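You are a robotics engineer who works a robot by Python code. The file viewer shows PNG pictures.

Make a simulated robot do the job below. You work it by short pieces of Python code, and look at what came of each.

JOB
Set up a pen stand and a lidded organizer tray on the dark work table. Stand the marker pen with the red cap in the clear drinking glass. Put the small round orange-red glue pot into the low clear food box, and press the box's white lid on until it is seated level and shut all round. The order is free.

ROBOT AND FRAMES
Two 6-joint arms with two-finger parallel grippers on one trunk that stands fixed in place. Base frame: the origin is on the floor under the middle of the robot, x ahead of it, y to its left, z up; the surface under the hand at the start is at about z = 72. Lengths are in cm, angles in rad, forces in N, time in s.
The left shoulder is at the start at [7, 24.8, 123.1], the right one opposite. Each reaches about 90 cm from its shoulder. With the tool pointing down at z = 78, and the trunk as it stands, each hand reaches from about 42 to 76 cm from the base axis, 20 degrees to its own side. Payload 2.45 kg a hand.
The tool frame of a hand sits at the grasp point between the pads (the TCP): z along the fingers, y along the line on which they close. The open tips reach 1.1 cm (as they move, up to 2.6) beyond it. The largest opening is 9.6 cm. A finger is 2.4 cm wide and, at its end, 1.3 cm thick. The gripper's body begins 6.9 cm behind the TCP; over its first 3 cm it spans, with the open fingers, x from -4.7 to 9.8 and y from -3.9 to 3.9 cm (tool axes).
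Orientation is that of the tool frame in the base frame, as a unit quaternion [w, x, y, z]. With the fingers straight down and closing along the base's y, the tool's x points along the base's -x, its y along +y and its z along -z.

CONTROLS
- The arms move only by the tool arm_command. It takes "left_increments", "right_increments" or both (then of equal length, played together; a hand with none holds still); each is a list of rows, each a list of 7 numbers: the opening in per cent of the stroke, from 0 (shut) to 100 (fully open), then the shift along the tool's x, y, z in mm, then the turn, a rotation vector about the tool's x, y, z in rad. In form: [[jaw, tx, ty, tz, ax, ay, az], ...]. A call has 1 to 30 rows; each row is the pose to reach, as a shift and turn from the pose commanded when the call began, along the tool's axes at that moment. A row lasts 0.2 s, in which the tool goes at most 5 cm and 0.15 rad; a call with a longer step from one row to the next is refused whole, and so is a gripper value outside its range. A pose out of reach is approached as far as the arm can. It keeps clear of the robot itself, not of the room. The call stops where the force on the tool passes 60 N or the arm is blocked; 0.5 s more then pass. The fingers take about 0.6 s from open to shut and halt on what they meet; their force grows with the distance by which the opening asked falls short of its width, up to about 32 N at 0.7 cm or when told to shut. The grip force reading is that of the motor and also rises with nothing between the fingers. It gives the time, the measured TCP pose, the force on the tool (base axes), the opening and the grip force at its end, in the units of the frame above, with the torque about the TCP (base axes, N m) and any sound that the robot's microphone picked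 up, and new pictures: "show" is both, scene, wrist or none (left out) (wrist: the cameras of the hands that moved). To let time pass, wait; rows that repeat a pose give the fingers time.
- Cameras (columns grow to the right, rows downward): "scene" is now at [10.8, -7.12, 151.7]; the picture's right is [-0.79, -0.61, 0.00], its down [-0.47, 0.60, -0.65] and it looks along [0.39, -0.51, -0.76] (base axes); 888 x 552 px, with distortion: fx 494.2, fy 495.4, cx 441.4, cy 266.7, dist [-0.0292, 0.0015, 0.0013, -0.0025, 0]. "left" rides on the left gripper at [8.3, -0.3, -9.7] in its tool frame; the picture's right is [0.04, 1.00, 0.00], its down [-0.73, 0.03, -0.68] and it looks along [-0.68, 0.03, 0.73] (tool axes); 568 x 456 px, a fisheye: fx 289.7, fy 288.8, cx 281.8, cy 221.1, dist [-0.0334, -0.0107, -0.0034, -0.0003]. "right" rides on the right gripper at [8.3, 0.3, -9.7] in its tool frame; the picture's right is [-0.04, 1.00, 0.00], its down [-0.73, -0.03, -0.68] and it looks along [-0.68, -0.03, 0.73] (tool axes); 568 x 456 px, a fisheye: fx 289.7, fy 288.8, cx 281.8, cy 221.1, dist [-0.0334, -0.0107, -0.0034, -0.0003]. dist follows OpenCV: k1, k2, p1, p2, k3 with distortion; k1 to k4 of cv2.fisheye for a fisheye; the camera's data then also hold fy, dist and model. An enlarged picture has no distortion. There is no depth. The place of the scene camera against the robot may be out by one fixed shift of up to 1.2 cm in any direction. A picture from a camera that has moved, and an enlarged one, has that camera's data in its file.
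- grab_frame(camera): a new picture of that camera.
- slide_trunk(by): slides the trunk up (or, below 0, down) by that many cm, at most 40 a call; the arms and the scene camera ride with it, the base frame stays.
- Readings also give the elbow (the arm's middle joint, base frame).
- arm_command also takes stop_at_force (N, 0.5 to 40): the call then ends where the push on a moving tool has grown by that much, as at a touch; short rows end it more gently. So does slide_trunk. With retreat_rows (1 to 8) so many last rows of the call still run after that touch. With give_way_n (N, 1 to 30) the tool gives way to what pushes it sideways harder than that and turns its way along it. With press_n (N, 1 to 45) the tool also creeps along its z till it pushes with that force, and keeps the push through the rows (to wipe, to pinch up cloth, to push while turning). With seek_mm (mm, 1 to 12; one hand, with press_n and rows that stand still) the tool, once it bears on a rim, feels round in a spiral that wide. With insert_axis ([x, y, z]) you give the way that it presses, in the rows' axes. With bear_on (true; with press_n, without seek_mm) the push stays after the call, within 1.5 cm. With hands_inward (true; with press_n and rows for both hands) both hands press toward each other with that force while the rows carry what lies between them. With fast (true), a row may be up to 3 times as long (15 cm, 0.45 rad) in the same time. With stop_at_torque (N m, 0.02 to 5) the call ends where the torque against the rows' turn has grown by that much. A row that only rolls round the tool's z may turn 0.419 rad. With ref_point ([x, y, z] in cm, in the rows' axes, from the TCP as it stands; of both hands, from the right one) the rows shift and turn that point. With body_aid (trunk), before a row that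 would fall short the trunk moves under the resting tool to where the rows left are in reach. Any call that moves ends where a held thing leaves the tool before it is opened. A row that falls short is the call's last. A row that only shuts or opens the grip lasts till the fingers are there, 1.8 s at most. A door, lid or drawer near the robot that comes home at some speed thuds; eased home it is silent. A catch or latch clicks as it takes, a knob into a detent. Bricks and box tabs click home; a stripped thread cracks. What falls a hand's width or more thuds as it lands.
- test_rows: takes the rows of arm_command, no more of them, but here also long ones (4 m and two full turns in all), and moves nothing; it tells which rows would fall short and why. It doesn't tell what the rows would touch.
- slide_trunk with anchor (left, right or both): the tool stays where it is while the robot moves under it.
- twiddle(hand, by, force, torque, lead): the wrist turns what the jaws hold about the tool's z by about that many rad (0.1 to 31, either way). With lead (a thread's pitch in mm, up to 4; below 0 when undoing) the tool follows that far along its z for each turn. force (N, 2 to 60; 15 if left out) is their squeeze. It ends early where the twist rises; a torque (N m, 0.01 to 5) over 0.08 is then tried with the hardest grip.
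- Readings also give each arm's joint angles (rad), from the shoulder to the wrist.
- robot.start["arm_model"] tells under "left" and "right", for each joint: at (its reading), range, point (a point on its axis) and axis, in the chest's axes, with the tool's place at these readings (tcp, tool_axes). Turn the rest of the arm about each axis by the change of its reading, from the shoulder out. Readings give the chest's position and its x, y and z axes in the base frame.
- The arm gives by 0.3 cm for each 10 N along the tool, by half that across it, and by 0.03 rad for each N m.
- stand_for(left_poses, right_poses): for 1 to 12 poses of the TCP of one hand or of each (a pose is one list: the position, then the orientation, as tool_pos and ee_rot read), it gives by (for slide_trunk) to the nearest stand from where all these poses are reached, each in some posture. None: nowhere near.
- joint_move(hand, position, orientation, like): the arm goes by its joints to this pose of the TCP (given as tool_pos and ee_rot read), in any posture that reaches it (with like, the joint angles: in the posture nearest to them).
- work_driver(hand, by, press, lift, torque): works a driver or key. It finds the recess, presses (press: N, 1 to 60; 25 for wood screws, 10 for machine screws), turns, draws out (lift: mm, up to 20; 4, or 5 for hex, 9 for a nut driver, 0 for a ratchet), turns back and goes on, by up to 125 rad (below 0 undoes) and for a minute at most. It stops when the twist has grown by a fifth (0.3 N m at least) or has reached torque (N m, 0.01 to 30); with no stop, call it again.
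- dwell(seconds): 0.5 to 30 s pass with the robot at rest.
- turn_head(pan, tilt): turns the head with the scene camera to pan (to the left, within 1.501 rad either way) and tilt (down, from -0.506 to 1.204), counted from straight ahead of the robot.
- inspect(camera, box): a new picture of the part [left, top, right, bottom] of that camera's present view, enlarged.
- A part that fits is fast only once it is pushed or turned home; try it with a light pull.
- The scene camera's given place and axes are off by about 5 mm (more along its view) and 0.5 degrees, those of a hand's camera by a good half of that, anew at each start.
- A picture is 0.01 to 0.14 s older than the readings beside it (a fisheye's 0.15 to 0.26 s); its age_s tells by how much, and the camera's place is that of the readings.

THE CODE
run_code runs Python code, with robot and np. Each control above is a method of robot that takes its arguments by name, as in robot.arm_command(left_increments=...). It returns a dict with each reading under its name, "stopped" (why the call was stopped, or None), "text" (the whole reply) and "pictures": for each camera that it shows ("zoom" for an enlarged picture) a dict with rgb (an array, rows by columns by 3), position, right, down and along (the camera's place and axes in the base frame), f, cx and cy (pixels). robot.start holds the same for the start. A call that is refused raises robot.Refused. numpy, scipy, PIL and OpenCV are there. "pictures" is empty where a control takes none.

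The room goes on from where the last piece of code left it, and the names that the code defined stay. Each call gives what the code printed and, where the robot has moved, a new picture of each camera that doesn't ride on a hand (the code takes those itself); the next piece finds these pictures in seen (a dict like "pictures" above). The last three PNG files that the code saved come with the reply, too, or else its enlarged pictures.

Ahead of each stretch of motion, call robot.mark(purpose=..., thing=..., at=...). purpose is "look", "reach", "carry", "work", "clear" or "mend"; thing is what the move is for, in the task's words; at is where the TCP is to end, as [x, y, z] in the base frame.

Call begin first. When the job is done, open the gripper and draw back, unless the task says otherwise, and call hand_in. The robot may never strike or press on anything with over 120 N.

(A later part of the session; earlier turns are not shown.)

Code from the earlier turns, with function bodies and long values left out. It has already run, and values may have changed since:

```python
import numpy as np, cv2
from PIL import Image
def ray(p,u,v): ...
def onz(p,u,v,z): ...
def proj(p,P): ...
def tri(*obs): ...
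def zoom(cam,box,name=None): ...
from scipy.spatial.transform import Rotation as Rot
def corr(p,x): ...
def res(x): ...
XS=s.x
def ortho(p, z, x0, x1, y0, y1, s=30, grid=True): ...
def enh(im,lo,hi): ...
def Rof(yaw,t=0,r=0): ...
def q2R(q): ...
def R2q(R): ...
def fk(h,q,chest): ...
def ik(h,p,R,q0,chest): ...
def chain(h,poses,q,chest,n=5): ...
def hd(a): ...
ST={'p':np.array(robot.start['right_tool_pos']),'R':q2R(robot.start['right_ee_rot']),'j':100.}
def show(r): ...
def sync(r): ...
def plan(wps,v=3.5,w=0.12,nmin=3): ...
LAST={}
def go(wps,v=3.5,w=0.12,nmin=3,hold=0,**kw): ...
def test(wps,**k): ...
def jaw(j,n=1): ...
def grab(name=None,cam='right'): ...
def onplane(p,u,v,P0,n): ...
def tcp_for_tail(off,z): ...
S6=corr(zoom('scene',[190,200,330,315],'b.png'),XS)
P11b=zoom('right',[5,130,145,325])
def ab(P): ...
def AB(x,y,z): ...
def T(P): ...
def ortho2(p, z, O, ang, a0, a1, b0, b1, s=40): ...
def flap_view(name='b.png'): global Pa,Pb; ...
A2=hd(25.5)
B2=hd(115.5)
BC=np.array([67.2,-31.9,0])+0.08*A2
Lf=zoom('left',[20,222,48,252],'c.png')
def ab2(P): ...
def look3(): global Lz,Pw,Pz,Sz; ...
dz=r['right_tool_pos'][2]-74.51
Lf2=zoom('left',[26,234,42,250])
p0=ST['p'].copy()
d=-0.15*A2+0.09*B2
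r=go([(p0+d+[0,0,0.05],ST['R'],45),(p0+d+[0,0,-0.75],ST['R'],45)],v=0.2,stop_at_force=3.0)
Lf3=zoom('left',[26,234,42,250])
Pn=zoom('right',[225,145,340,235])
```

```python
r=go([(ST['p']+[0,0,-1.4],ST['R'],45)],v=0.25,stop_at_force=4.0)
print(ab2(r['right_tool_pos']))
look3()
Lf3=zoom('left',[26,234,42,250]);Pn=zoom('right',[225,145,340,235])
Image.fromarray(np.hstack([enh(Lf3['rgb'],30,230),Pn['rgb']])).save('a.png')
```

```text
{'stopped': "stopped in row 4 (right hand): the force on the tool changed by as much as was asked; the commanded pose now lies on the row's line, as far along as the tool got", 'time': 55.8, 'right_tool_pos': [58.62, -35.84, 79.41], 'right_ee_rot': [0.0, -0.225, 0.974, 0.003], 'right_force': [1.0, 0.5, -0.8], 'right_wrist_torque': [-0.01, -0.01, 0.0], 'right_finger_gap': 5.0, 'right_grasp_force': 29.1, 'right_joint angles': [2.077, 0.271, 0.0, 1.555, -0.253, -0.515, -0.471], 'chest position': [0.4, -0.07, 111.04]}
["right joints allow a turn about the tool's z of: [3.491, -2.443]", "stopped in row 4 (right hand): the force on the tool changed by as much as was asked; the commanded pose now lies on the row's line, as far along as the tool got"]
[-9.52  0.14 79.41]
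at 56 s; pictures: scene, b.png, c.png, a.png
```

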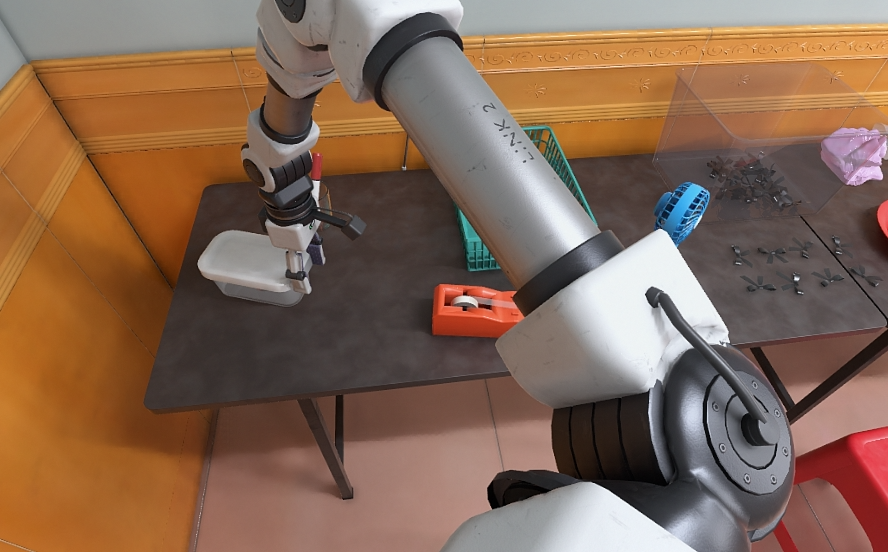

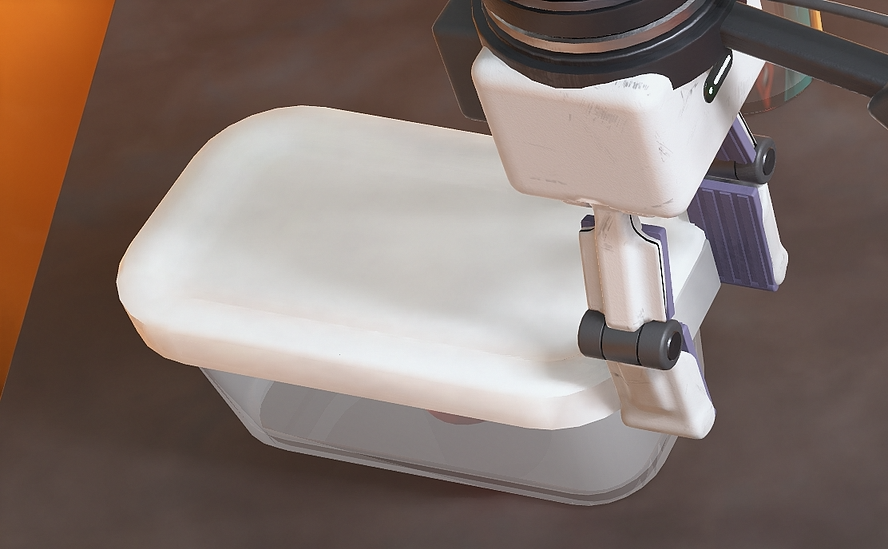

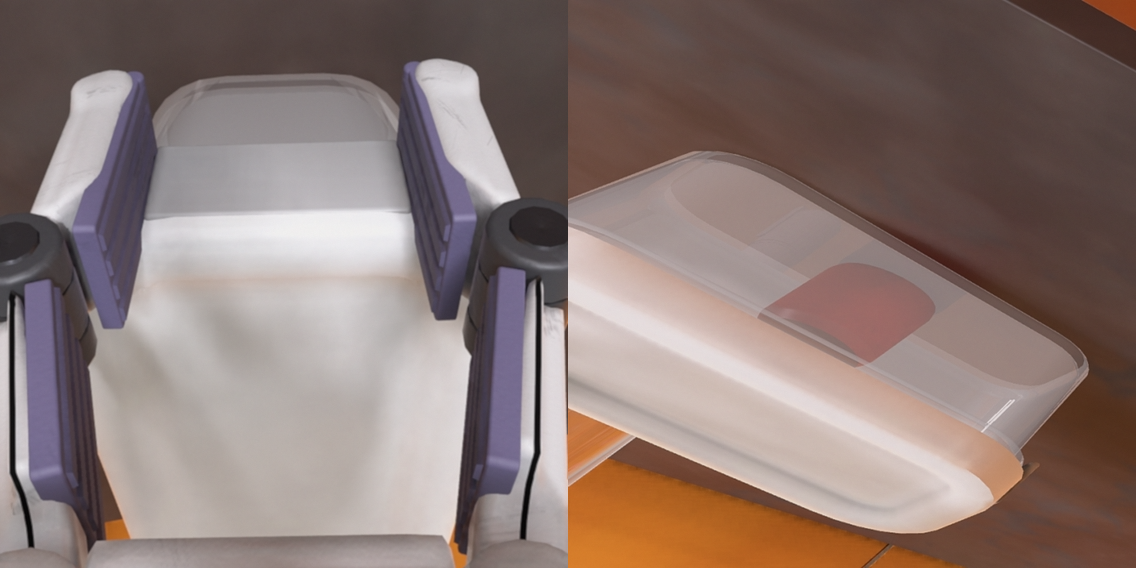

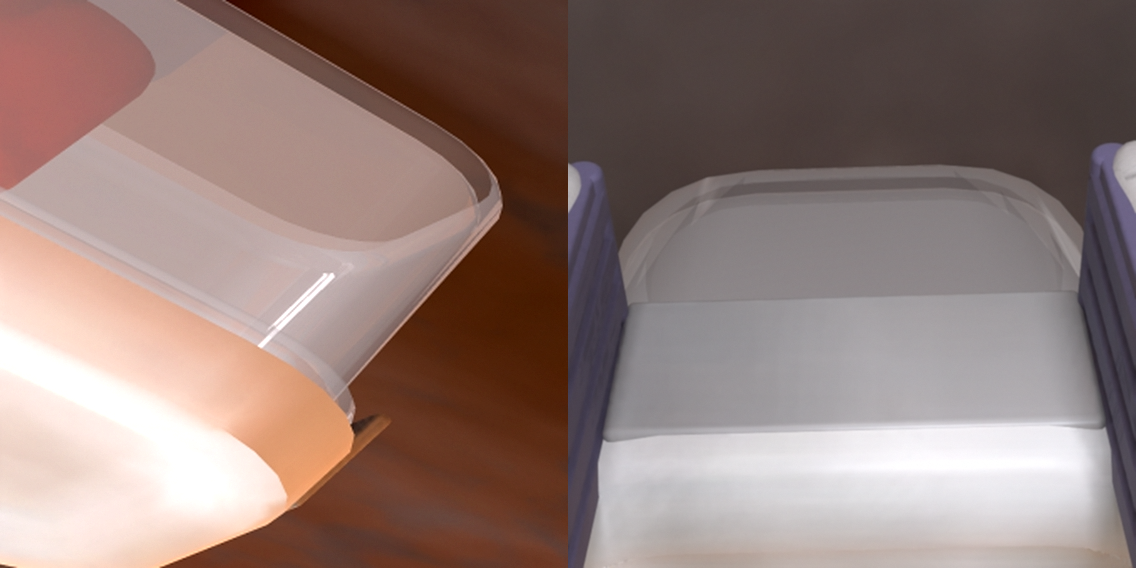

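```python
dz=r['right_tool_pos'][2]-74.51
i1=ortho2(Pn,72.25,BC,25.5,-7.8,-3.8,-4.5,4.5,100);i2=ortho2(Pn,72.03+dz,BC,25.5,-10,-6,-4.5,4.5,100);i3=ortho2(Pz,74.42+dz,BC,25.5,-2,7,-5.5,5.5,100)[:,:,:]
Image.fromarray(np.hstack([enh(i1,50,150),enh(i2,50,180)])).save('a.png')
def edge_line(p,z,a0,a1,b0,b1,s=100):
    im=ortho2n(p,z,a0,a1,b0,b1,s).astype(float)
    im=cv2.GaussianBlur(im,(0,0),sigmaX=8,sigmaY=1.5)
    g=np.linalg.norm(np.diff(im,axis=0),axis=2);k=g.argmax(0)
    x=a0+np.arange(im.shape[1])/s;y=b1-(k+0.5)/s
    c=np.polyfit(x,y,1)
    for _ in range(4):
        e=np.abs(y-np.polyval(c,x));m=e<=max(np.percentile(e,75),0.01);c=np.polyfit(x[m],y[m],1)
    return 'ang %.2f b0 %.3f res %.3f'%(np.degrees(c[0]),c[1],np.median(e))
def ortho2n(p,z,a0,a1,b0,b1,s):
    aa=a0+np.arange(int((a1-a0)*s))/s;bb=b1-np.arange(int((b1-b0)*s))/s
    X,Y=np.meshgrid(aa,bb);P=np.array([BC[0],BC[1],z])+X.reshape(-1,1)*A2+Y.reshape(-1,1)*B2
    uv=proj(p,P).reshape(X.shape+(2,)).astype(np.float32)
    return cv2.remap(np.ascontiguousarray(p['rgb']),uv[...,0],uv[...,1],cv2.INTER_LINEAR)
print('scene lid far top',edge_line(Sz,74.42+dz,0.5,5.3,-5.2,-4.3))
print('scene lid near bot',edge_line(Sz,73.0+dz,-5,5,4.6,5.4))
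print('scene box far top',edge_line(S6,77.95,-5,5,-4.8,-4.1))
print('scene box near bot',edge_line(S6,77.55,-5,4,4.45,5.0))
print('wrist lid right',edge_line(Pz,74.42+dz,1.5,4.3,-5.0,-4.4))
print('wrist box P11b far',edge_line(P11b,77.95,-4.5,1,-5.1,-4.3))
Image.fromarray(np.hstack([ortho2(Sz,74.42+dz,BC,25.5,-10,10,-6,6),ortho2(Pz,74.42+dz,BC,25.5,-10,10,-6,6)])).save('b.png')
```

```text
scene lid far top ang 0.02 b0 -4.766 res 0.000
scene lid near bot ang 0.07 b0 4.979 res 0.002
scene box far top ang 0.01 b0 -4.281 res 0.004
scene box near bot ang -0.13 b0 4.499 res 0.005
wrist lid right ang 0.00 b0 -4.795 res 0.000
wrist box P11b far ang 1.66 b0 -4.314 res 0.048
at 56 s; pictures: a.png, b.png
```

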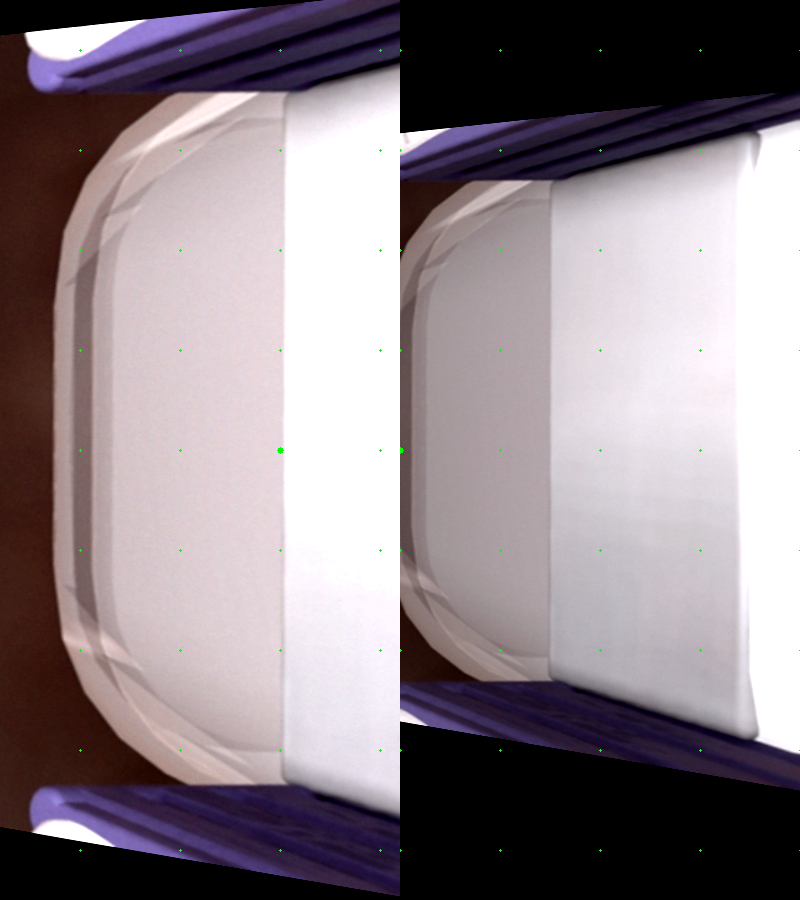

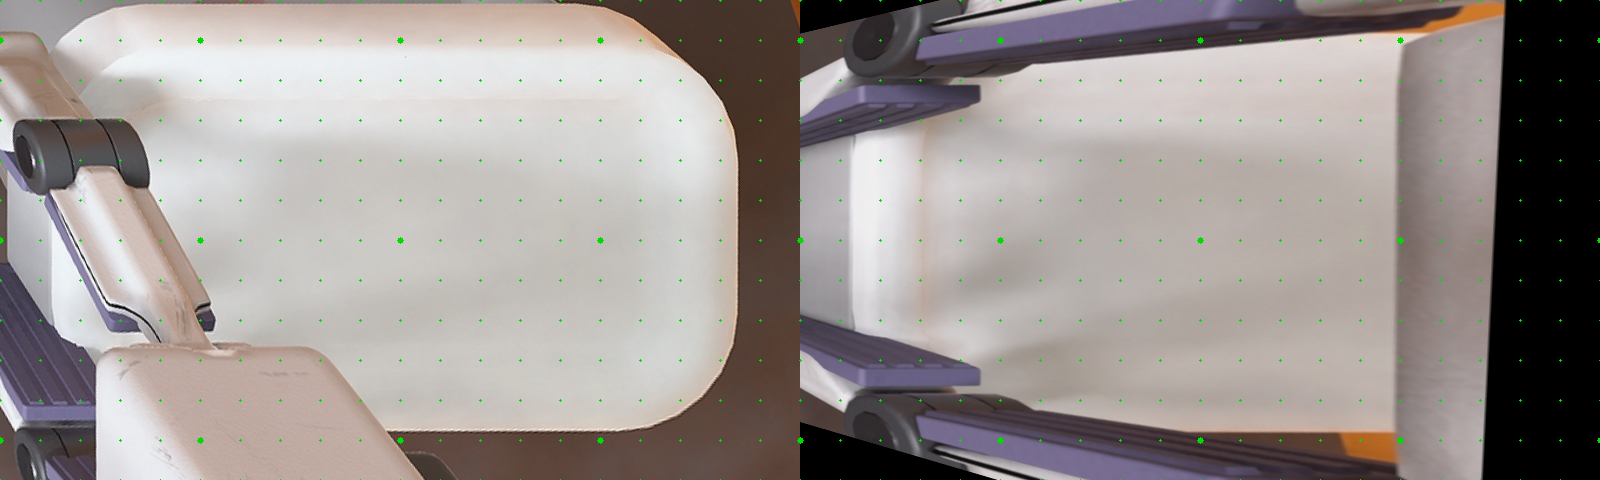

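```python
pl=BC+2.6*B2
print('flap outer now',ab2(onplane(Lf3,391,421,pl,B2)),'inner',ab2(onplane(Lf3,377,414,pl,B2)),'box foot',ab2(onz(Lf3,501,205,72.3)))
print('flap outer before',ab2(onplane(Lf2,353,461,pl,B2)),'box foot',ab2(onz(Lf2,498,205,72.3)))
for uv in((351,410),(350,425),(340,437),(325,447),(305,453)): print(uv,[ab2(onz(Lf2,*uv,z)) for z in(77.4,77.6,77.8)])
Image.fromarray(np.hstack([enh(cv2.resize(p['rgb'][360:500,280:420],(700,700),interpolation=cv2.INTER_CUBIC),30,220) for p in(Lf2,Lf3)])).save('a.png')
```

```text
flap outer now [ 8.31  2.6  76.93] inner [ 8.06  2.6  76.93] box foot [ 6.71  2.9  72.3 ]
flap outer before [ 8.36  2.6  77.91] box foot [ 6.69  2.81 72.3 ]
(351, 410) [array([ 7.57,  3.29, 77.4 ]), array([ 7.49,  3.74, 77.6 ]), array([ 7.4,  4.2, 77.8])]
(350, 425) [array([ 7.85,  2.72, 77.4 ]), array([ 7.77,  3.17, 77.6 ]), array([ 7.68,  3.63, 77.8 ])]
(340, 437) [array([ 8.01,  2.08, 77.4 ]), array([ 7.92,  2.54, 77.6 ]), array([ 7.84,  3.  , 77.8 ])]
(325, 447) [array([ 8.09,  1.42, 77.4 ]), array([ 8.  ,  1.88, 77.6 ]), array([ 7.91,  2.35, 77.8 ])]
(305, 453) [array([ 8.05,  0.81, 77.4 ]), array([ 7.96,  1.28, 77.6 ]), array([ 7.87,  1.75, 77.8 ])]
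at 56 s; pictures: a.png
```

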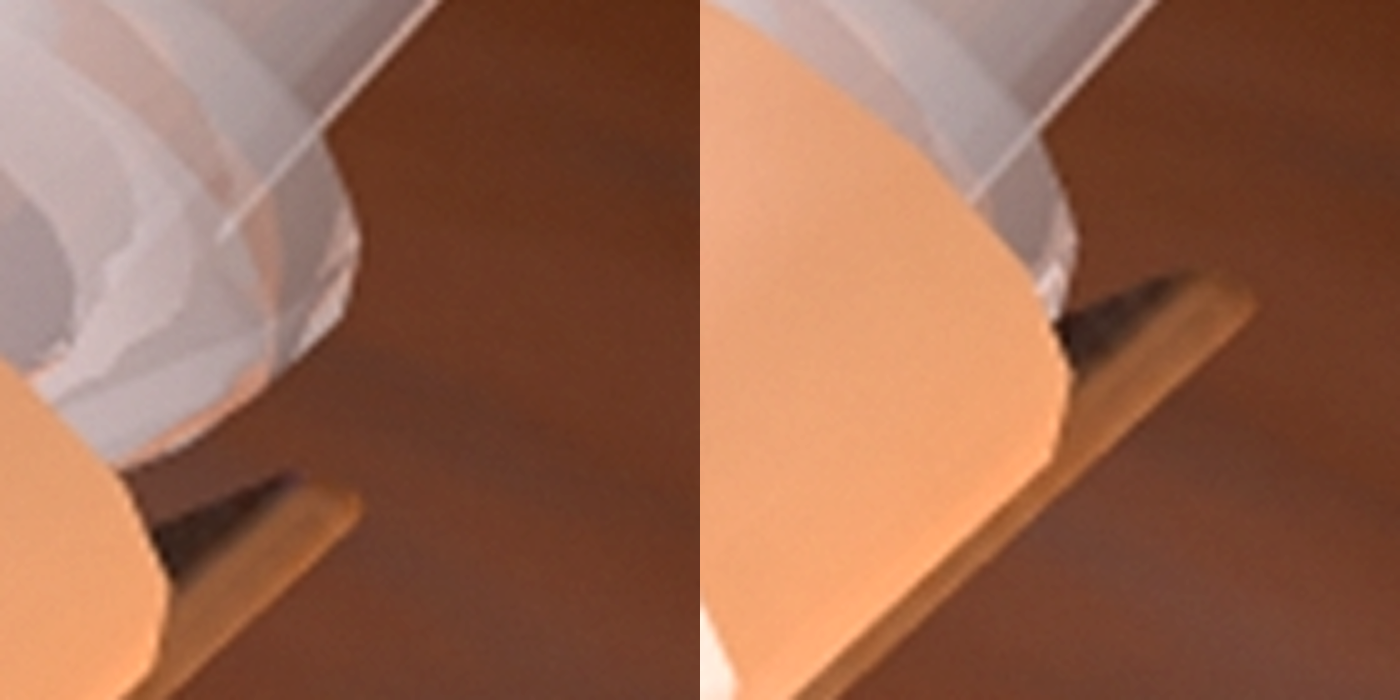

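```python
p0=ST['p'].copy();d=-0.08*A2
r=go([(p0+d+[0,0,0.05],ST['R'],45),(p0+d+[0,0,-1.1],ST['R'],45)],v=0.2,stop_at_force=7.0)
print(ab2(r['right_tool_pos']))
look3()
Lf4=zoom('left',[26,234,42,250]);Pn=zoom('right',[225,145,340,235])
Image.fromarray(np.hstack([enh(Lf4['rgb'],30,230),Pn['rgb']])).save('a.png')
```

```text
{'stopped': None, 'time': 58.0, 'right_tool_pos': [58.7, -35.77, 78.52], 'right_ee_rot': [0.013, -0.224, 0.975, 0.002], 'right_force': [-1.0, -0.2, 4.8], 'right_wrist_torque': [0.11, -0.71, -0.03], 'right_finger_gap': 5.0, 'right_grasp_force': 30.2, 'right_joint angles': [2.058, 0.276, 0.0, 1.559, -0.25, -0.471, -0.476], 'chest position': [0.44, -0.09, 111.19]}
["right joints allow a turn about the tool's z of: [3.491, -2.443]"]
rows 9 pos err [0.15 0.1  0.21] rot err [ 0.004 -0.026 -0.002]
[-9.42  0.17 78.52]
at 58 s; pictures: scene, b.png, c.png, a.png
```

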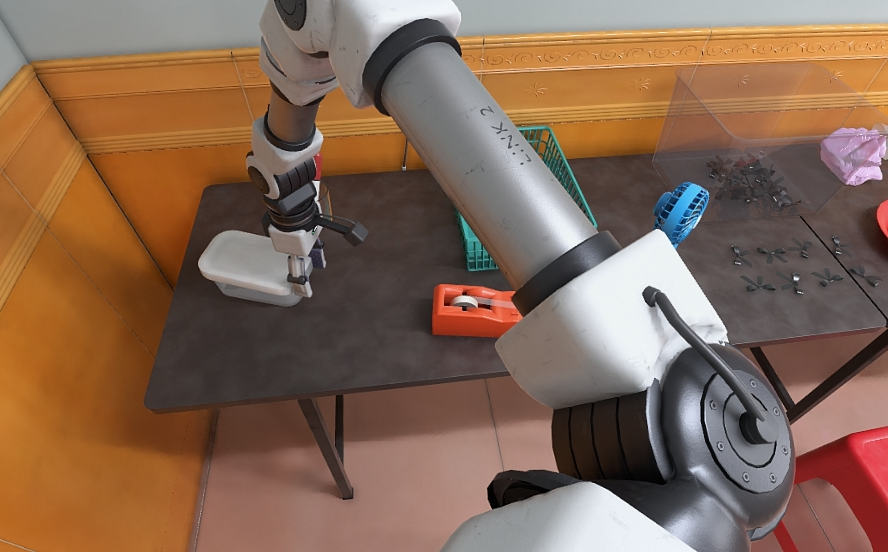

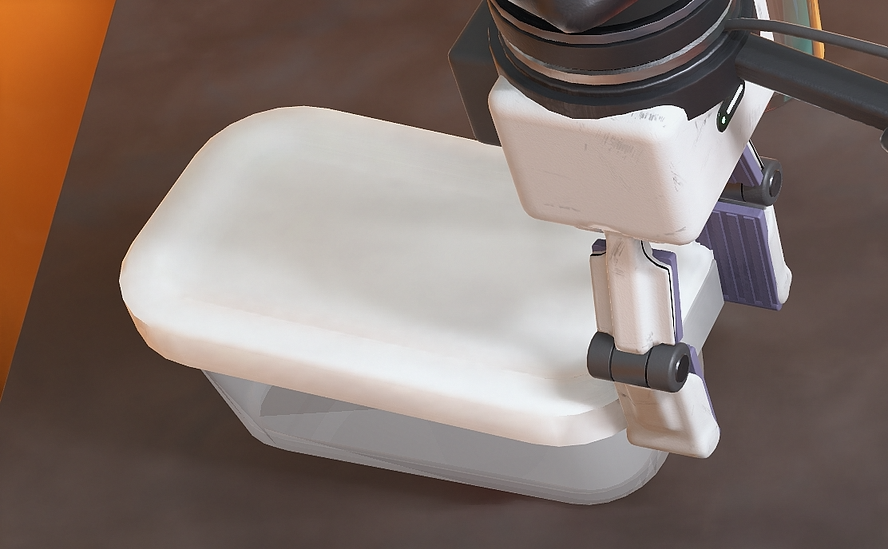

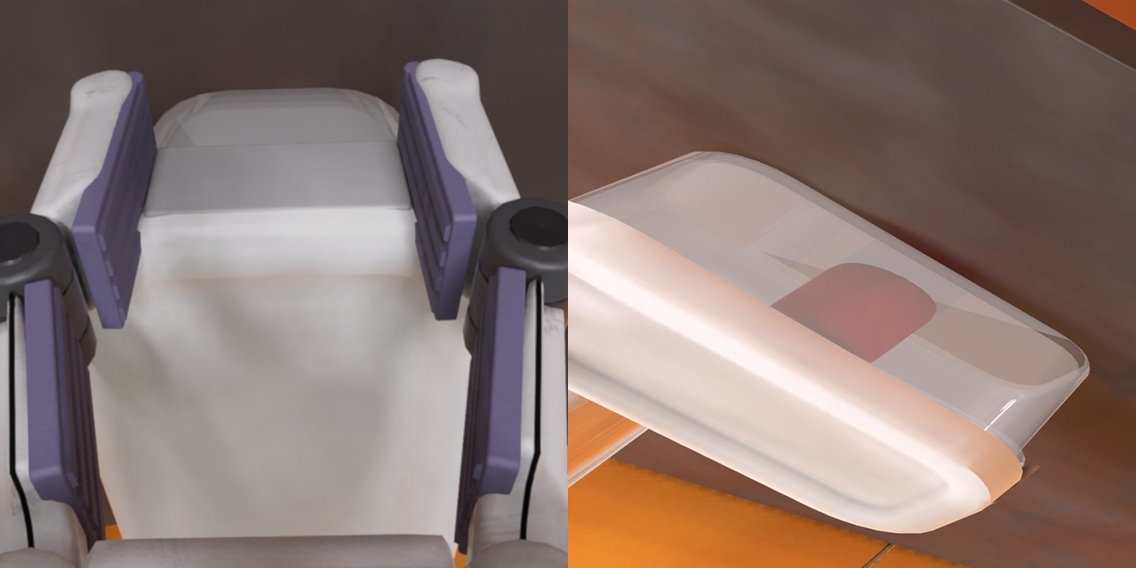

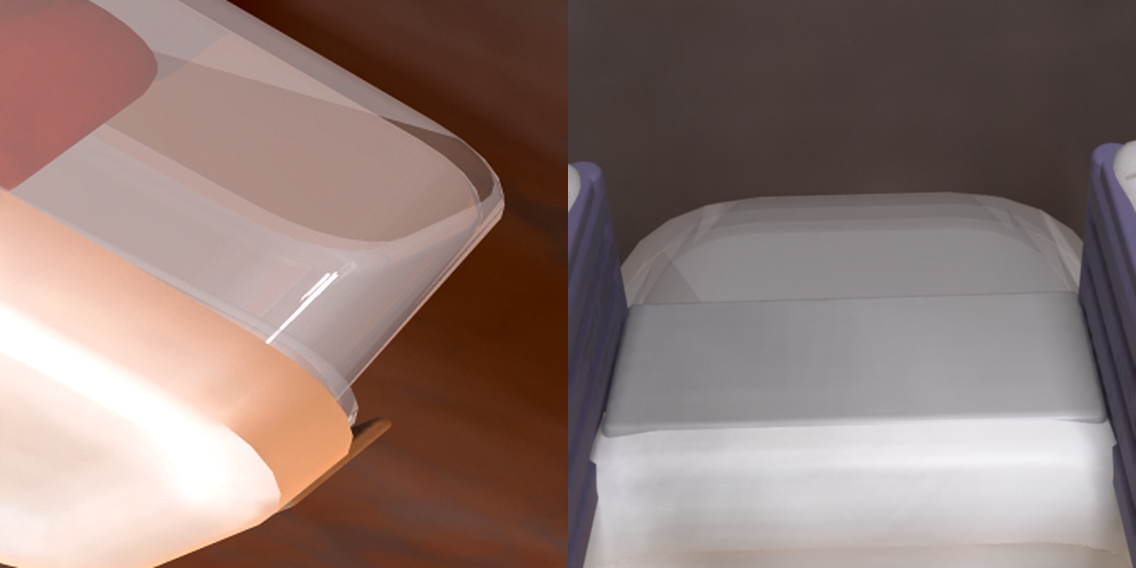

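```python
p0=ST['p'].copy();R0_=ST['R'].copy()
Rz=Rot.from_euler('z',-0.32,degrees=True).as_matrix();Ry=Rot.from_euler('y',1.8,degrees=True).as_matrix()
d=-0.04*B2
r=go([(p0+[0,0,0.6],R0_,45),(p0+d+[0,0,0.65],Rz@R0_,45)],v=0.3,w=0.004)
r=go([(p0+d+[0,0,0.25],Rz@R0_@Ry,45)],v=0.15,w=0.008,stop_at_force=4.0)
print(ab2(r['right_tool_pos']))
look3()
Lf5=zoom('left',[26,234,42,250]);Pn=zoom('right',[225,145,340,235])
Image.fromarray(np.hstack([enh(Lf5['rgb'],30,230),Pn['rgb']])).save('a.png')
```

```text
{'stopped': None, 'time': 59.7, 'right_tool_pos': [58.68, -35.82, 78.97], 'right_ee_rot': [0.001, -0.22, 0.975, 0.001], 'right_force': [-0.4, -0.5, 0.0], 'right_wrist_torque': [0.0, 0.04, 0.0], 'right_finger_gap': 5.0, 'right_grasp_force': 30.0, 'right_joint angles': [2.065, 0.271, 0.0, 1.55, -0.257, -0.51, -0.457], 'chest position': [0.46, -0.09, 111.1]}
["right joints allow a turn about the tool's z of: [3.491, -2.443]"]
rows 6 pos err [0.11 0.09 0.01] rot err [-0.003 -0.003 -0.005]
{'stopped': "stopped in row 5 (right hand): the force on the tool changed by as much as was asked; the commanded pose now lies on the row's line, as far along as the tool got", 'time': 61.3, 'right_tool_pos': [58.64, -35.78, 78.99], 'right_ee_rot': [-0.003, -0.22, 0.976, -0.001], 'right_force': [-0.6, -1.2, 0.9], 'right_wrist_torque': [0.13, -0.13, -0.01], 'right_finger_gap': 5.0, 'right_grasp_force': 29.5, 'right_joint angles': [2.063, 0.267, 0.0, 1.546, -0.258, -0.52, -0.452], 'chest position': [0.44, -0.08, 111.1]}
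["right joints allow a turn about the tool's z of: [3.491, -2.443]", "stopped in row 5 (right hand): the force on the tool changed by as much as was asked; the commanded pose now lies on the row's line, as far along as the tool got"]
[-9.48  0.18 78.99]
at 61 s; pictures: scene, b.png, c.png, a.png
```

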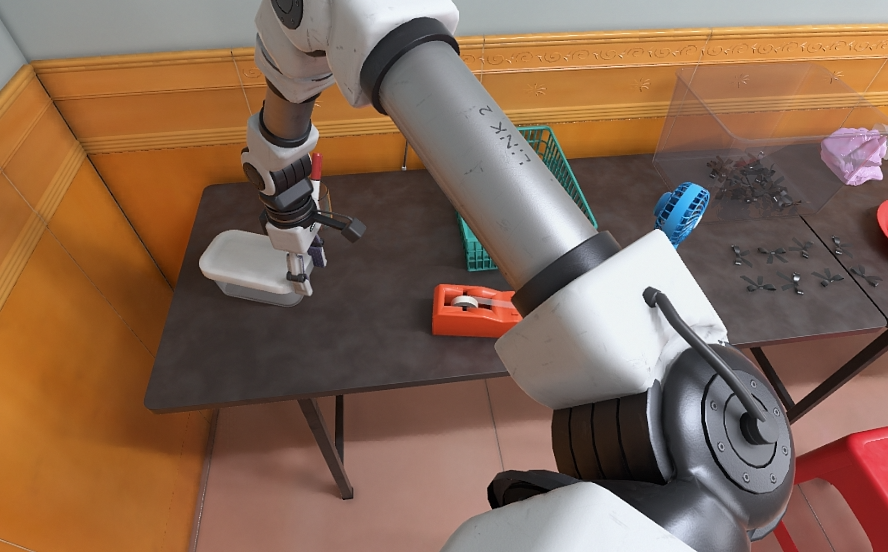

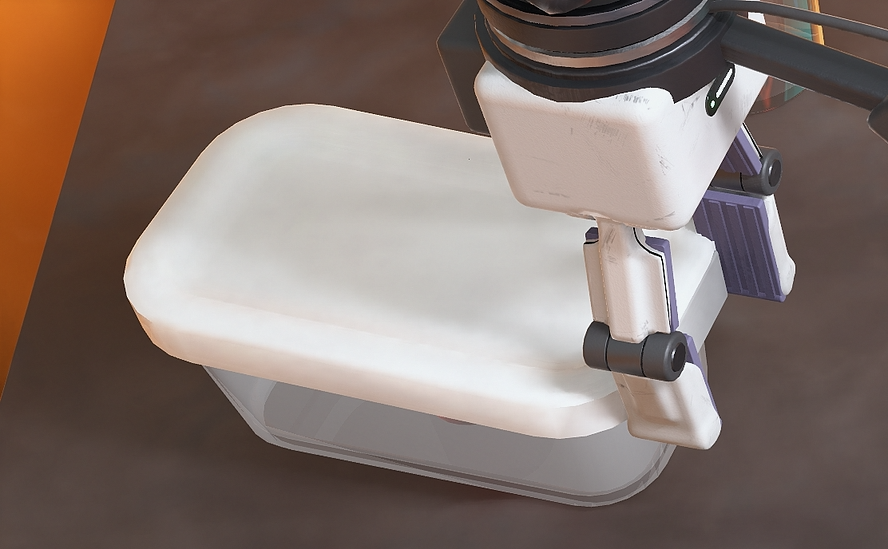

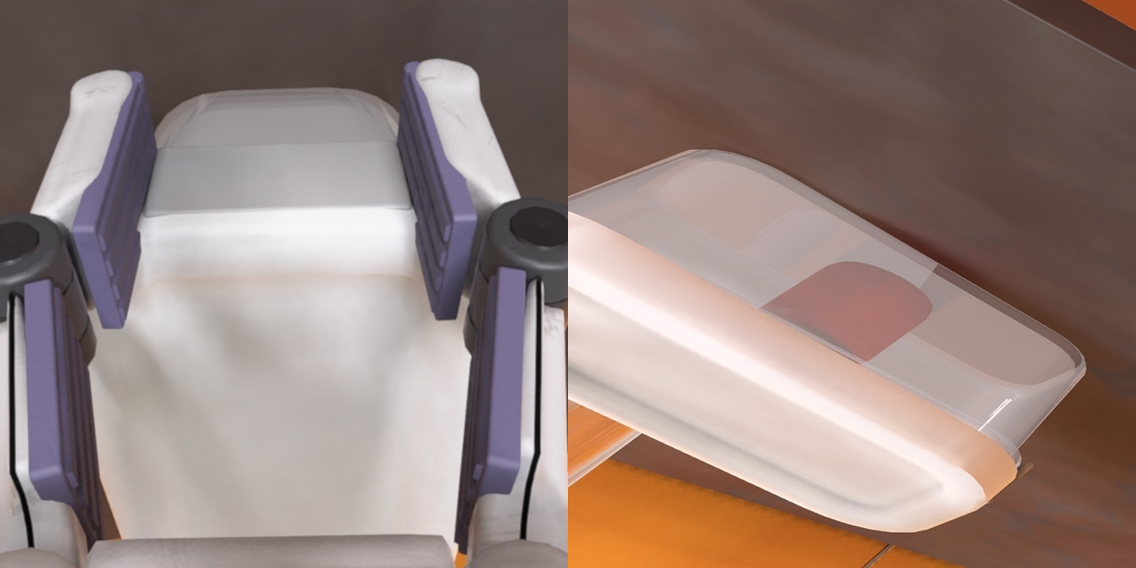

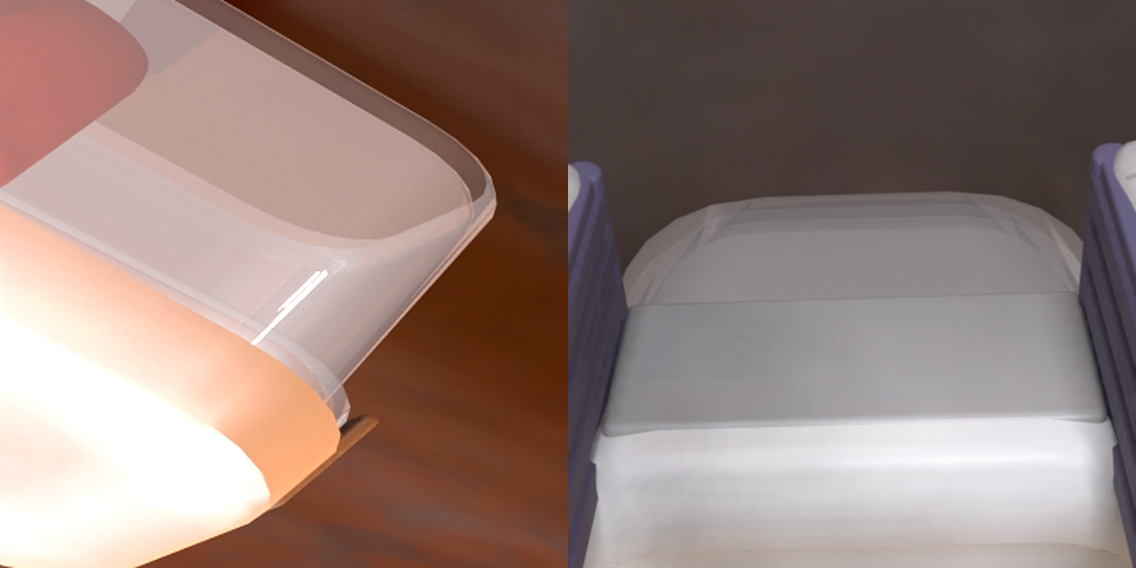

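```python
print(ST['p'],Rot.from_matrix(Rof(25.5).T@ST['R']).as_rotvec(degrees=True))
p0=ST['p'].copy();R0_=ST['R'].copy()
def RY(t): return Rot.from_euler('y',t,degrees=True).as_matrix()
def RZ(t): return Rot.from_euler('z',t,degrees=True).as_matrix()
r=go([(p0+0.05*A2+[0,0,0.0],RZ(0.1)@R0_@RY(-1.0),45),(p0+0.35*A2+[0,0,-0.05],RZ(0.25)@R0_@RY(-1.0),45),(p0+0.6*A2+[0,0,-0.3],RZ(0.25)@R0_@RY(0.9),45)],v=0.12,w=0.007)
print(ab2(r['right_tool_pos']))
look3()
Lf6=zoom('left',[26,234,42,250]);Pn=zoom('right',[225,145,340,235])
Image.fromarray(np.hstack([enh(Lf6['rgb'],30,230),Pn['rgb']])).save('a.png')
```

```text
[ 58.64 -35.78  78.99] [0.036 0.36  0.095]
{'stopped': None, 'time': 64.2, 'right_tool_pos': [59.31, -35.58, 78.61], 'right_ee_rot': [-0.018, -0.221, 0.975, -0.003], 'right_force': [-0.6, 1.0, 2.7], 'right_wrist_torque': [0.02, -0.1, 0.03], 'right_finger_gap': 5.0, 'right_grasp_force': 30.4, 'right_joint angles': [2.033, 0.246, 0.0, 1.487, -0.236, -0.576, -0.464], 'chest position': [0.42, -0.05, 111.11]}
["right joints allow a turn about the tool's z of: [3.491, -2.443]"]
rows 12 pos err [ 0.13 -0.06 -0.08] rot err [-0.004  0.014 -0.002]
[-8.79  0.08 78.61]
at 64 s; pictures: scene, b.png, c.png, a.png
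```

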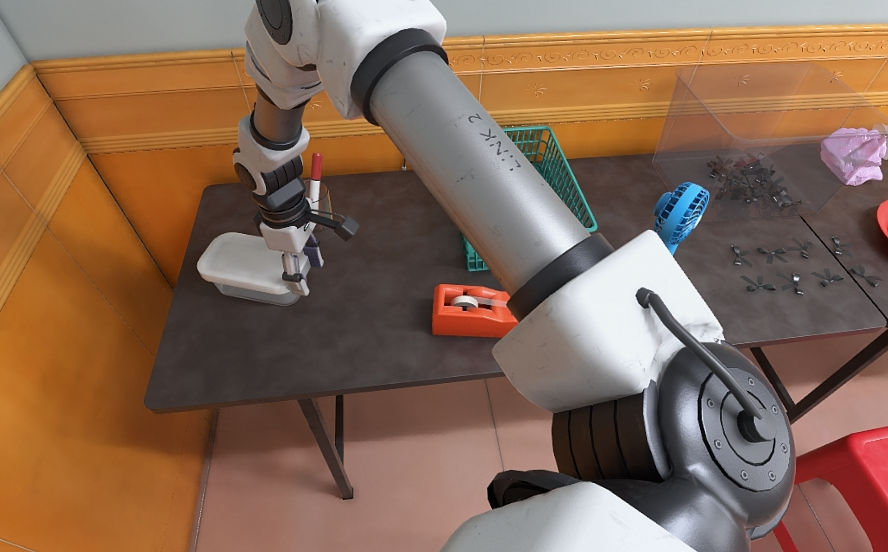

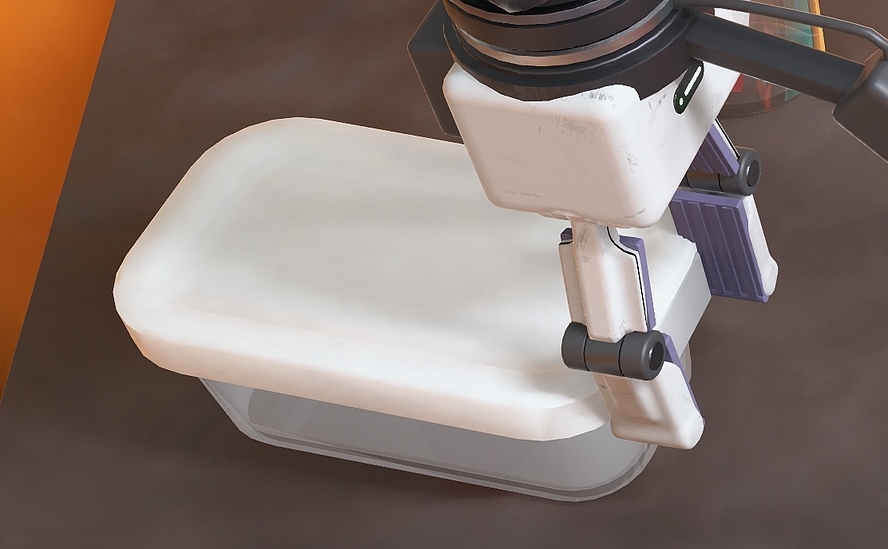

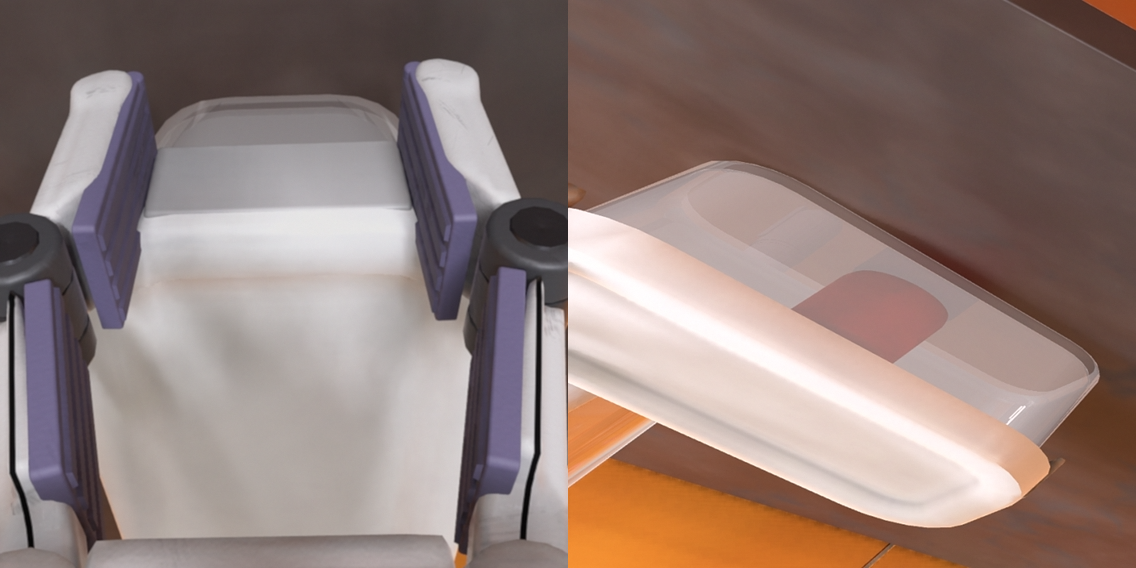

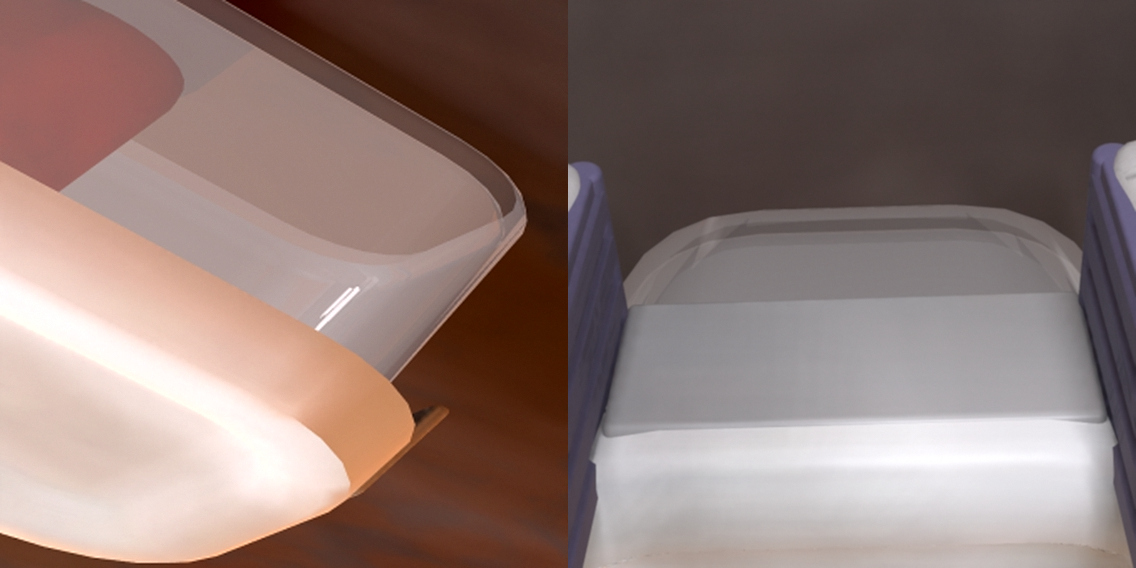

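```python
p0=ST['p'].copy();R0_=ST['R'].copy()
LCn=BC+0.55*A2+0.1*B2
robot.mark(purpose='clear',thing="box's white lid",at=(p0+[0,0,3.5]).tolist())
r=robot.arm_command(right_increments=[[62,0,0,0,0,0,0]]);ST['j']=62;show(r)
robot.mark(purpose='reach',thing="box's white lid",at=(LCn+[0,0,81.6]).tolist())
go([(p0-0.5*A2+[0,0,1.5],R0_,62),(p0+[0,0,4.0],Rof(25.5,1),55),(LCn-3*A2+[0,0,83],Rof(25.5),10),(LCn+[0,0,81.7],Rof(25.5),0)],v=2.0,hold=1)
look3();Sz0,Lz0=Sz,Lz
Lf7=zoom('left',[26,234,42,250]);Ln7=zoom('left',[0,160,30,205])
Image.fromarray(np.hstack([enh(Lf7['rgb'],30,230),Ln7['rgb']])).save('a.png')
```

```text
{'stopped': None, 'time': 64.9, 'right_tool_pos': [59.42, -35.58, 78.46], 'right_ee_rot': [-0.019, -0.221, 0.975, -0.002], 'right_force': [0.2, 0.2, 0.3], 'right_wrist_torque': [-0.01, -0.03, -0.02], 'right_finger_gap': 5.88, 'right_grasp_force': 0.0, 'right_joint angles': [2.032, 0.246, 0.0, 1.489, -0.236, -0.574, -0.464], 'chest position': [0.45, -0.08, 111.1]}
["right joints allow a turn about the tool's z of: [3.491, -2.443]"]
{'stopped': None, 'time': 67.0, 'right_tool_pos': [67.82, -31.61, 81.48], 'right_ee_rot': [-0.009, -0.221, 0.975, 0.001], 'right_force': [0.2, 0.0, -0.4], 'right_wrist_torque': [0.0, -0.02, 0.03], 'right_finger_gap': 0.02, 'right_grasp_force': 25.0, 'right_joint angles': [1.93, 0.122, 0.0, 1.108, -0.066, -0.834, -0.517], 'chest position': [0.49, -0.06, 111.1]}
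["right joints allow a turn about the tool's z of: [3.491, -2.443]"]
rows 10 pos err [ 0.09 -0.07 -0.22] rot err [-0.002  0.018  0.001]
at 67 s; pictures: scene, b.png, c.png, a.png
```

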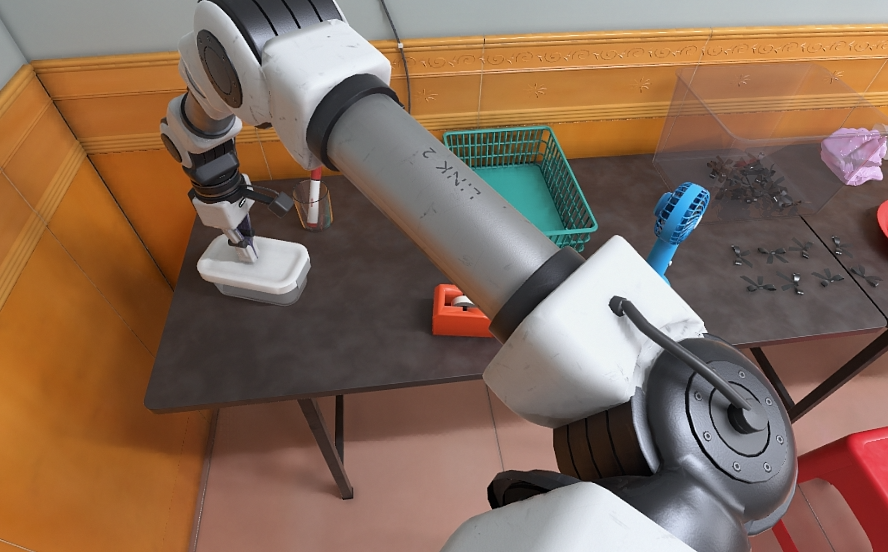

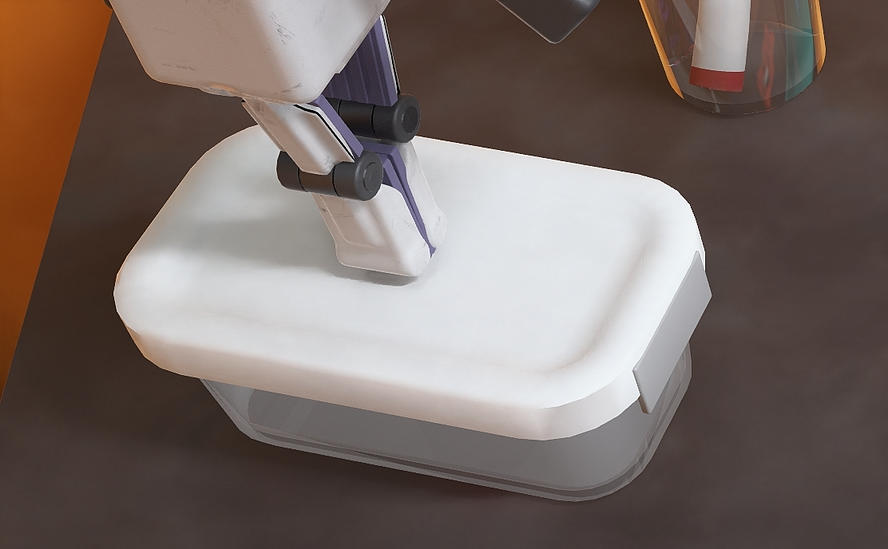

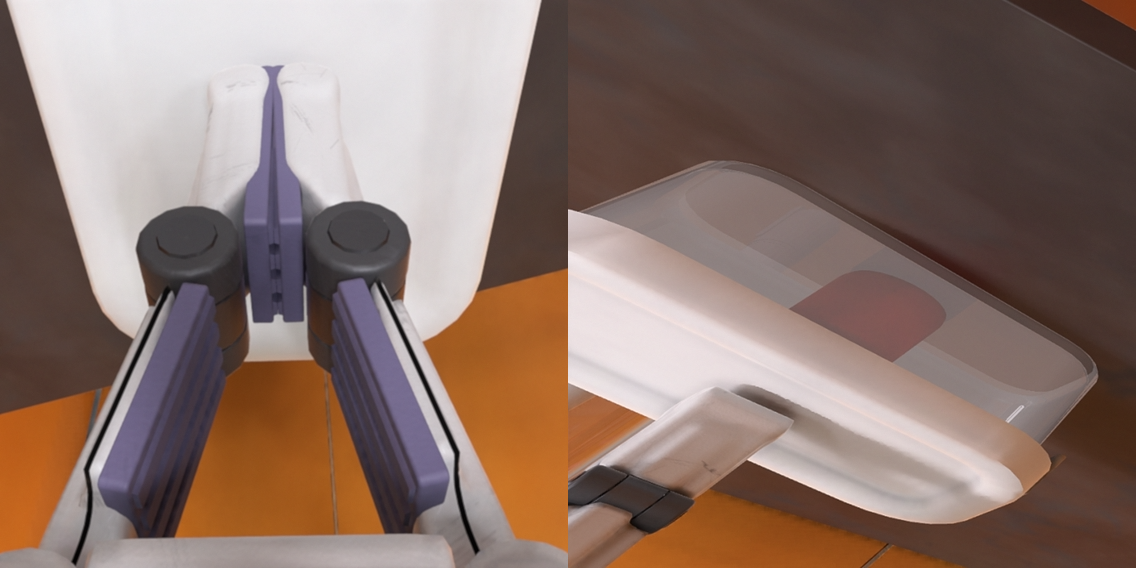

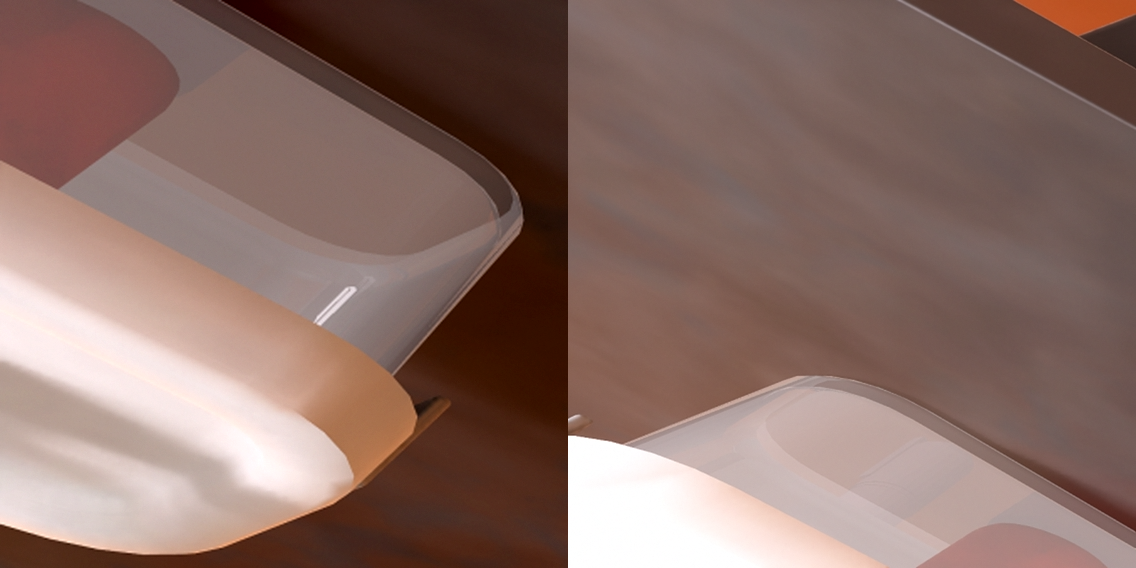

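```python
sync(LAST['r'])
robot.mark(purpose='work',thing="box's white lid",at=(LCn+[0,0,80.7]).tolist())
r=robot.arm_command(right_increments=[[0,0,0,0,0,0,0]]*12,press_n=38);show(r);LAST['r']=r;sync(r)
look3()
Lf8=zoom('left',[26,234,42,250])
Image.fromarray(np.hstack([enh(Lf7['rgb'],30,230),enh(Lf8['rgb'],30,230)])).save('a.png')
```

```text
{'stopped': None, 'time': 69.6, 'right_tool_pos': [67.94, -31.58, 80.75], 'right_ee_rot': [-0.004, -0.22, 0.975, -0.002], 'right_force': [-8.5, -1.4, 38.3], 'right_wrist_torque': [0.0, 0.03, 0.0], 'right_finger_gap': 0.02, 'right_grasp_force': 25.6, 'right_joint angles': [1.901, 0.124, 0.0, 1.075, -0.059, -0.833, -0.522], 'chest position': [-0.14, 0.24, 111.03]}
["right joints allow a turn about the tool's z of: [3.491, -2.443]", 'heard: snap']
at 70 s; pictures: scene, b.png, c.png, a.png
```

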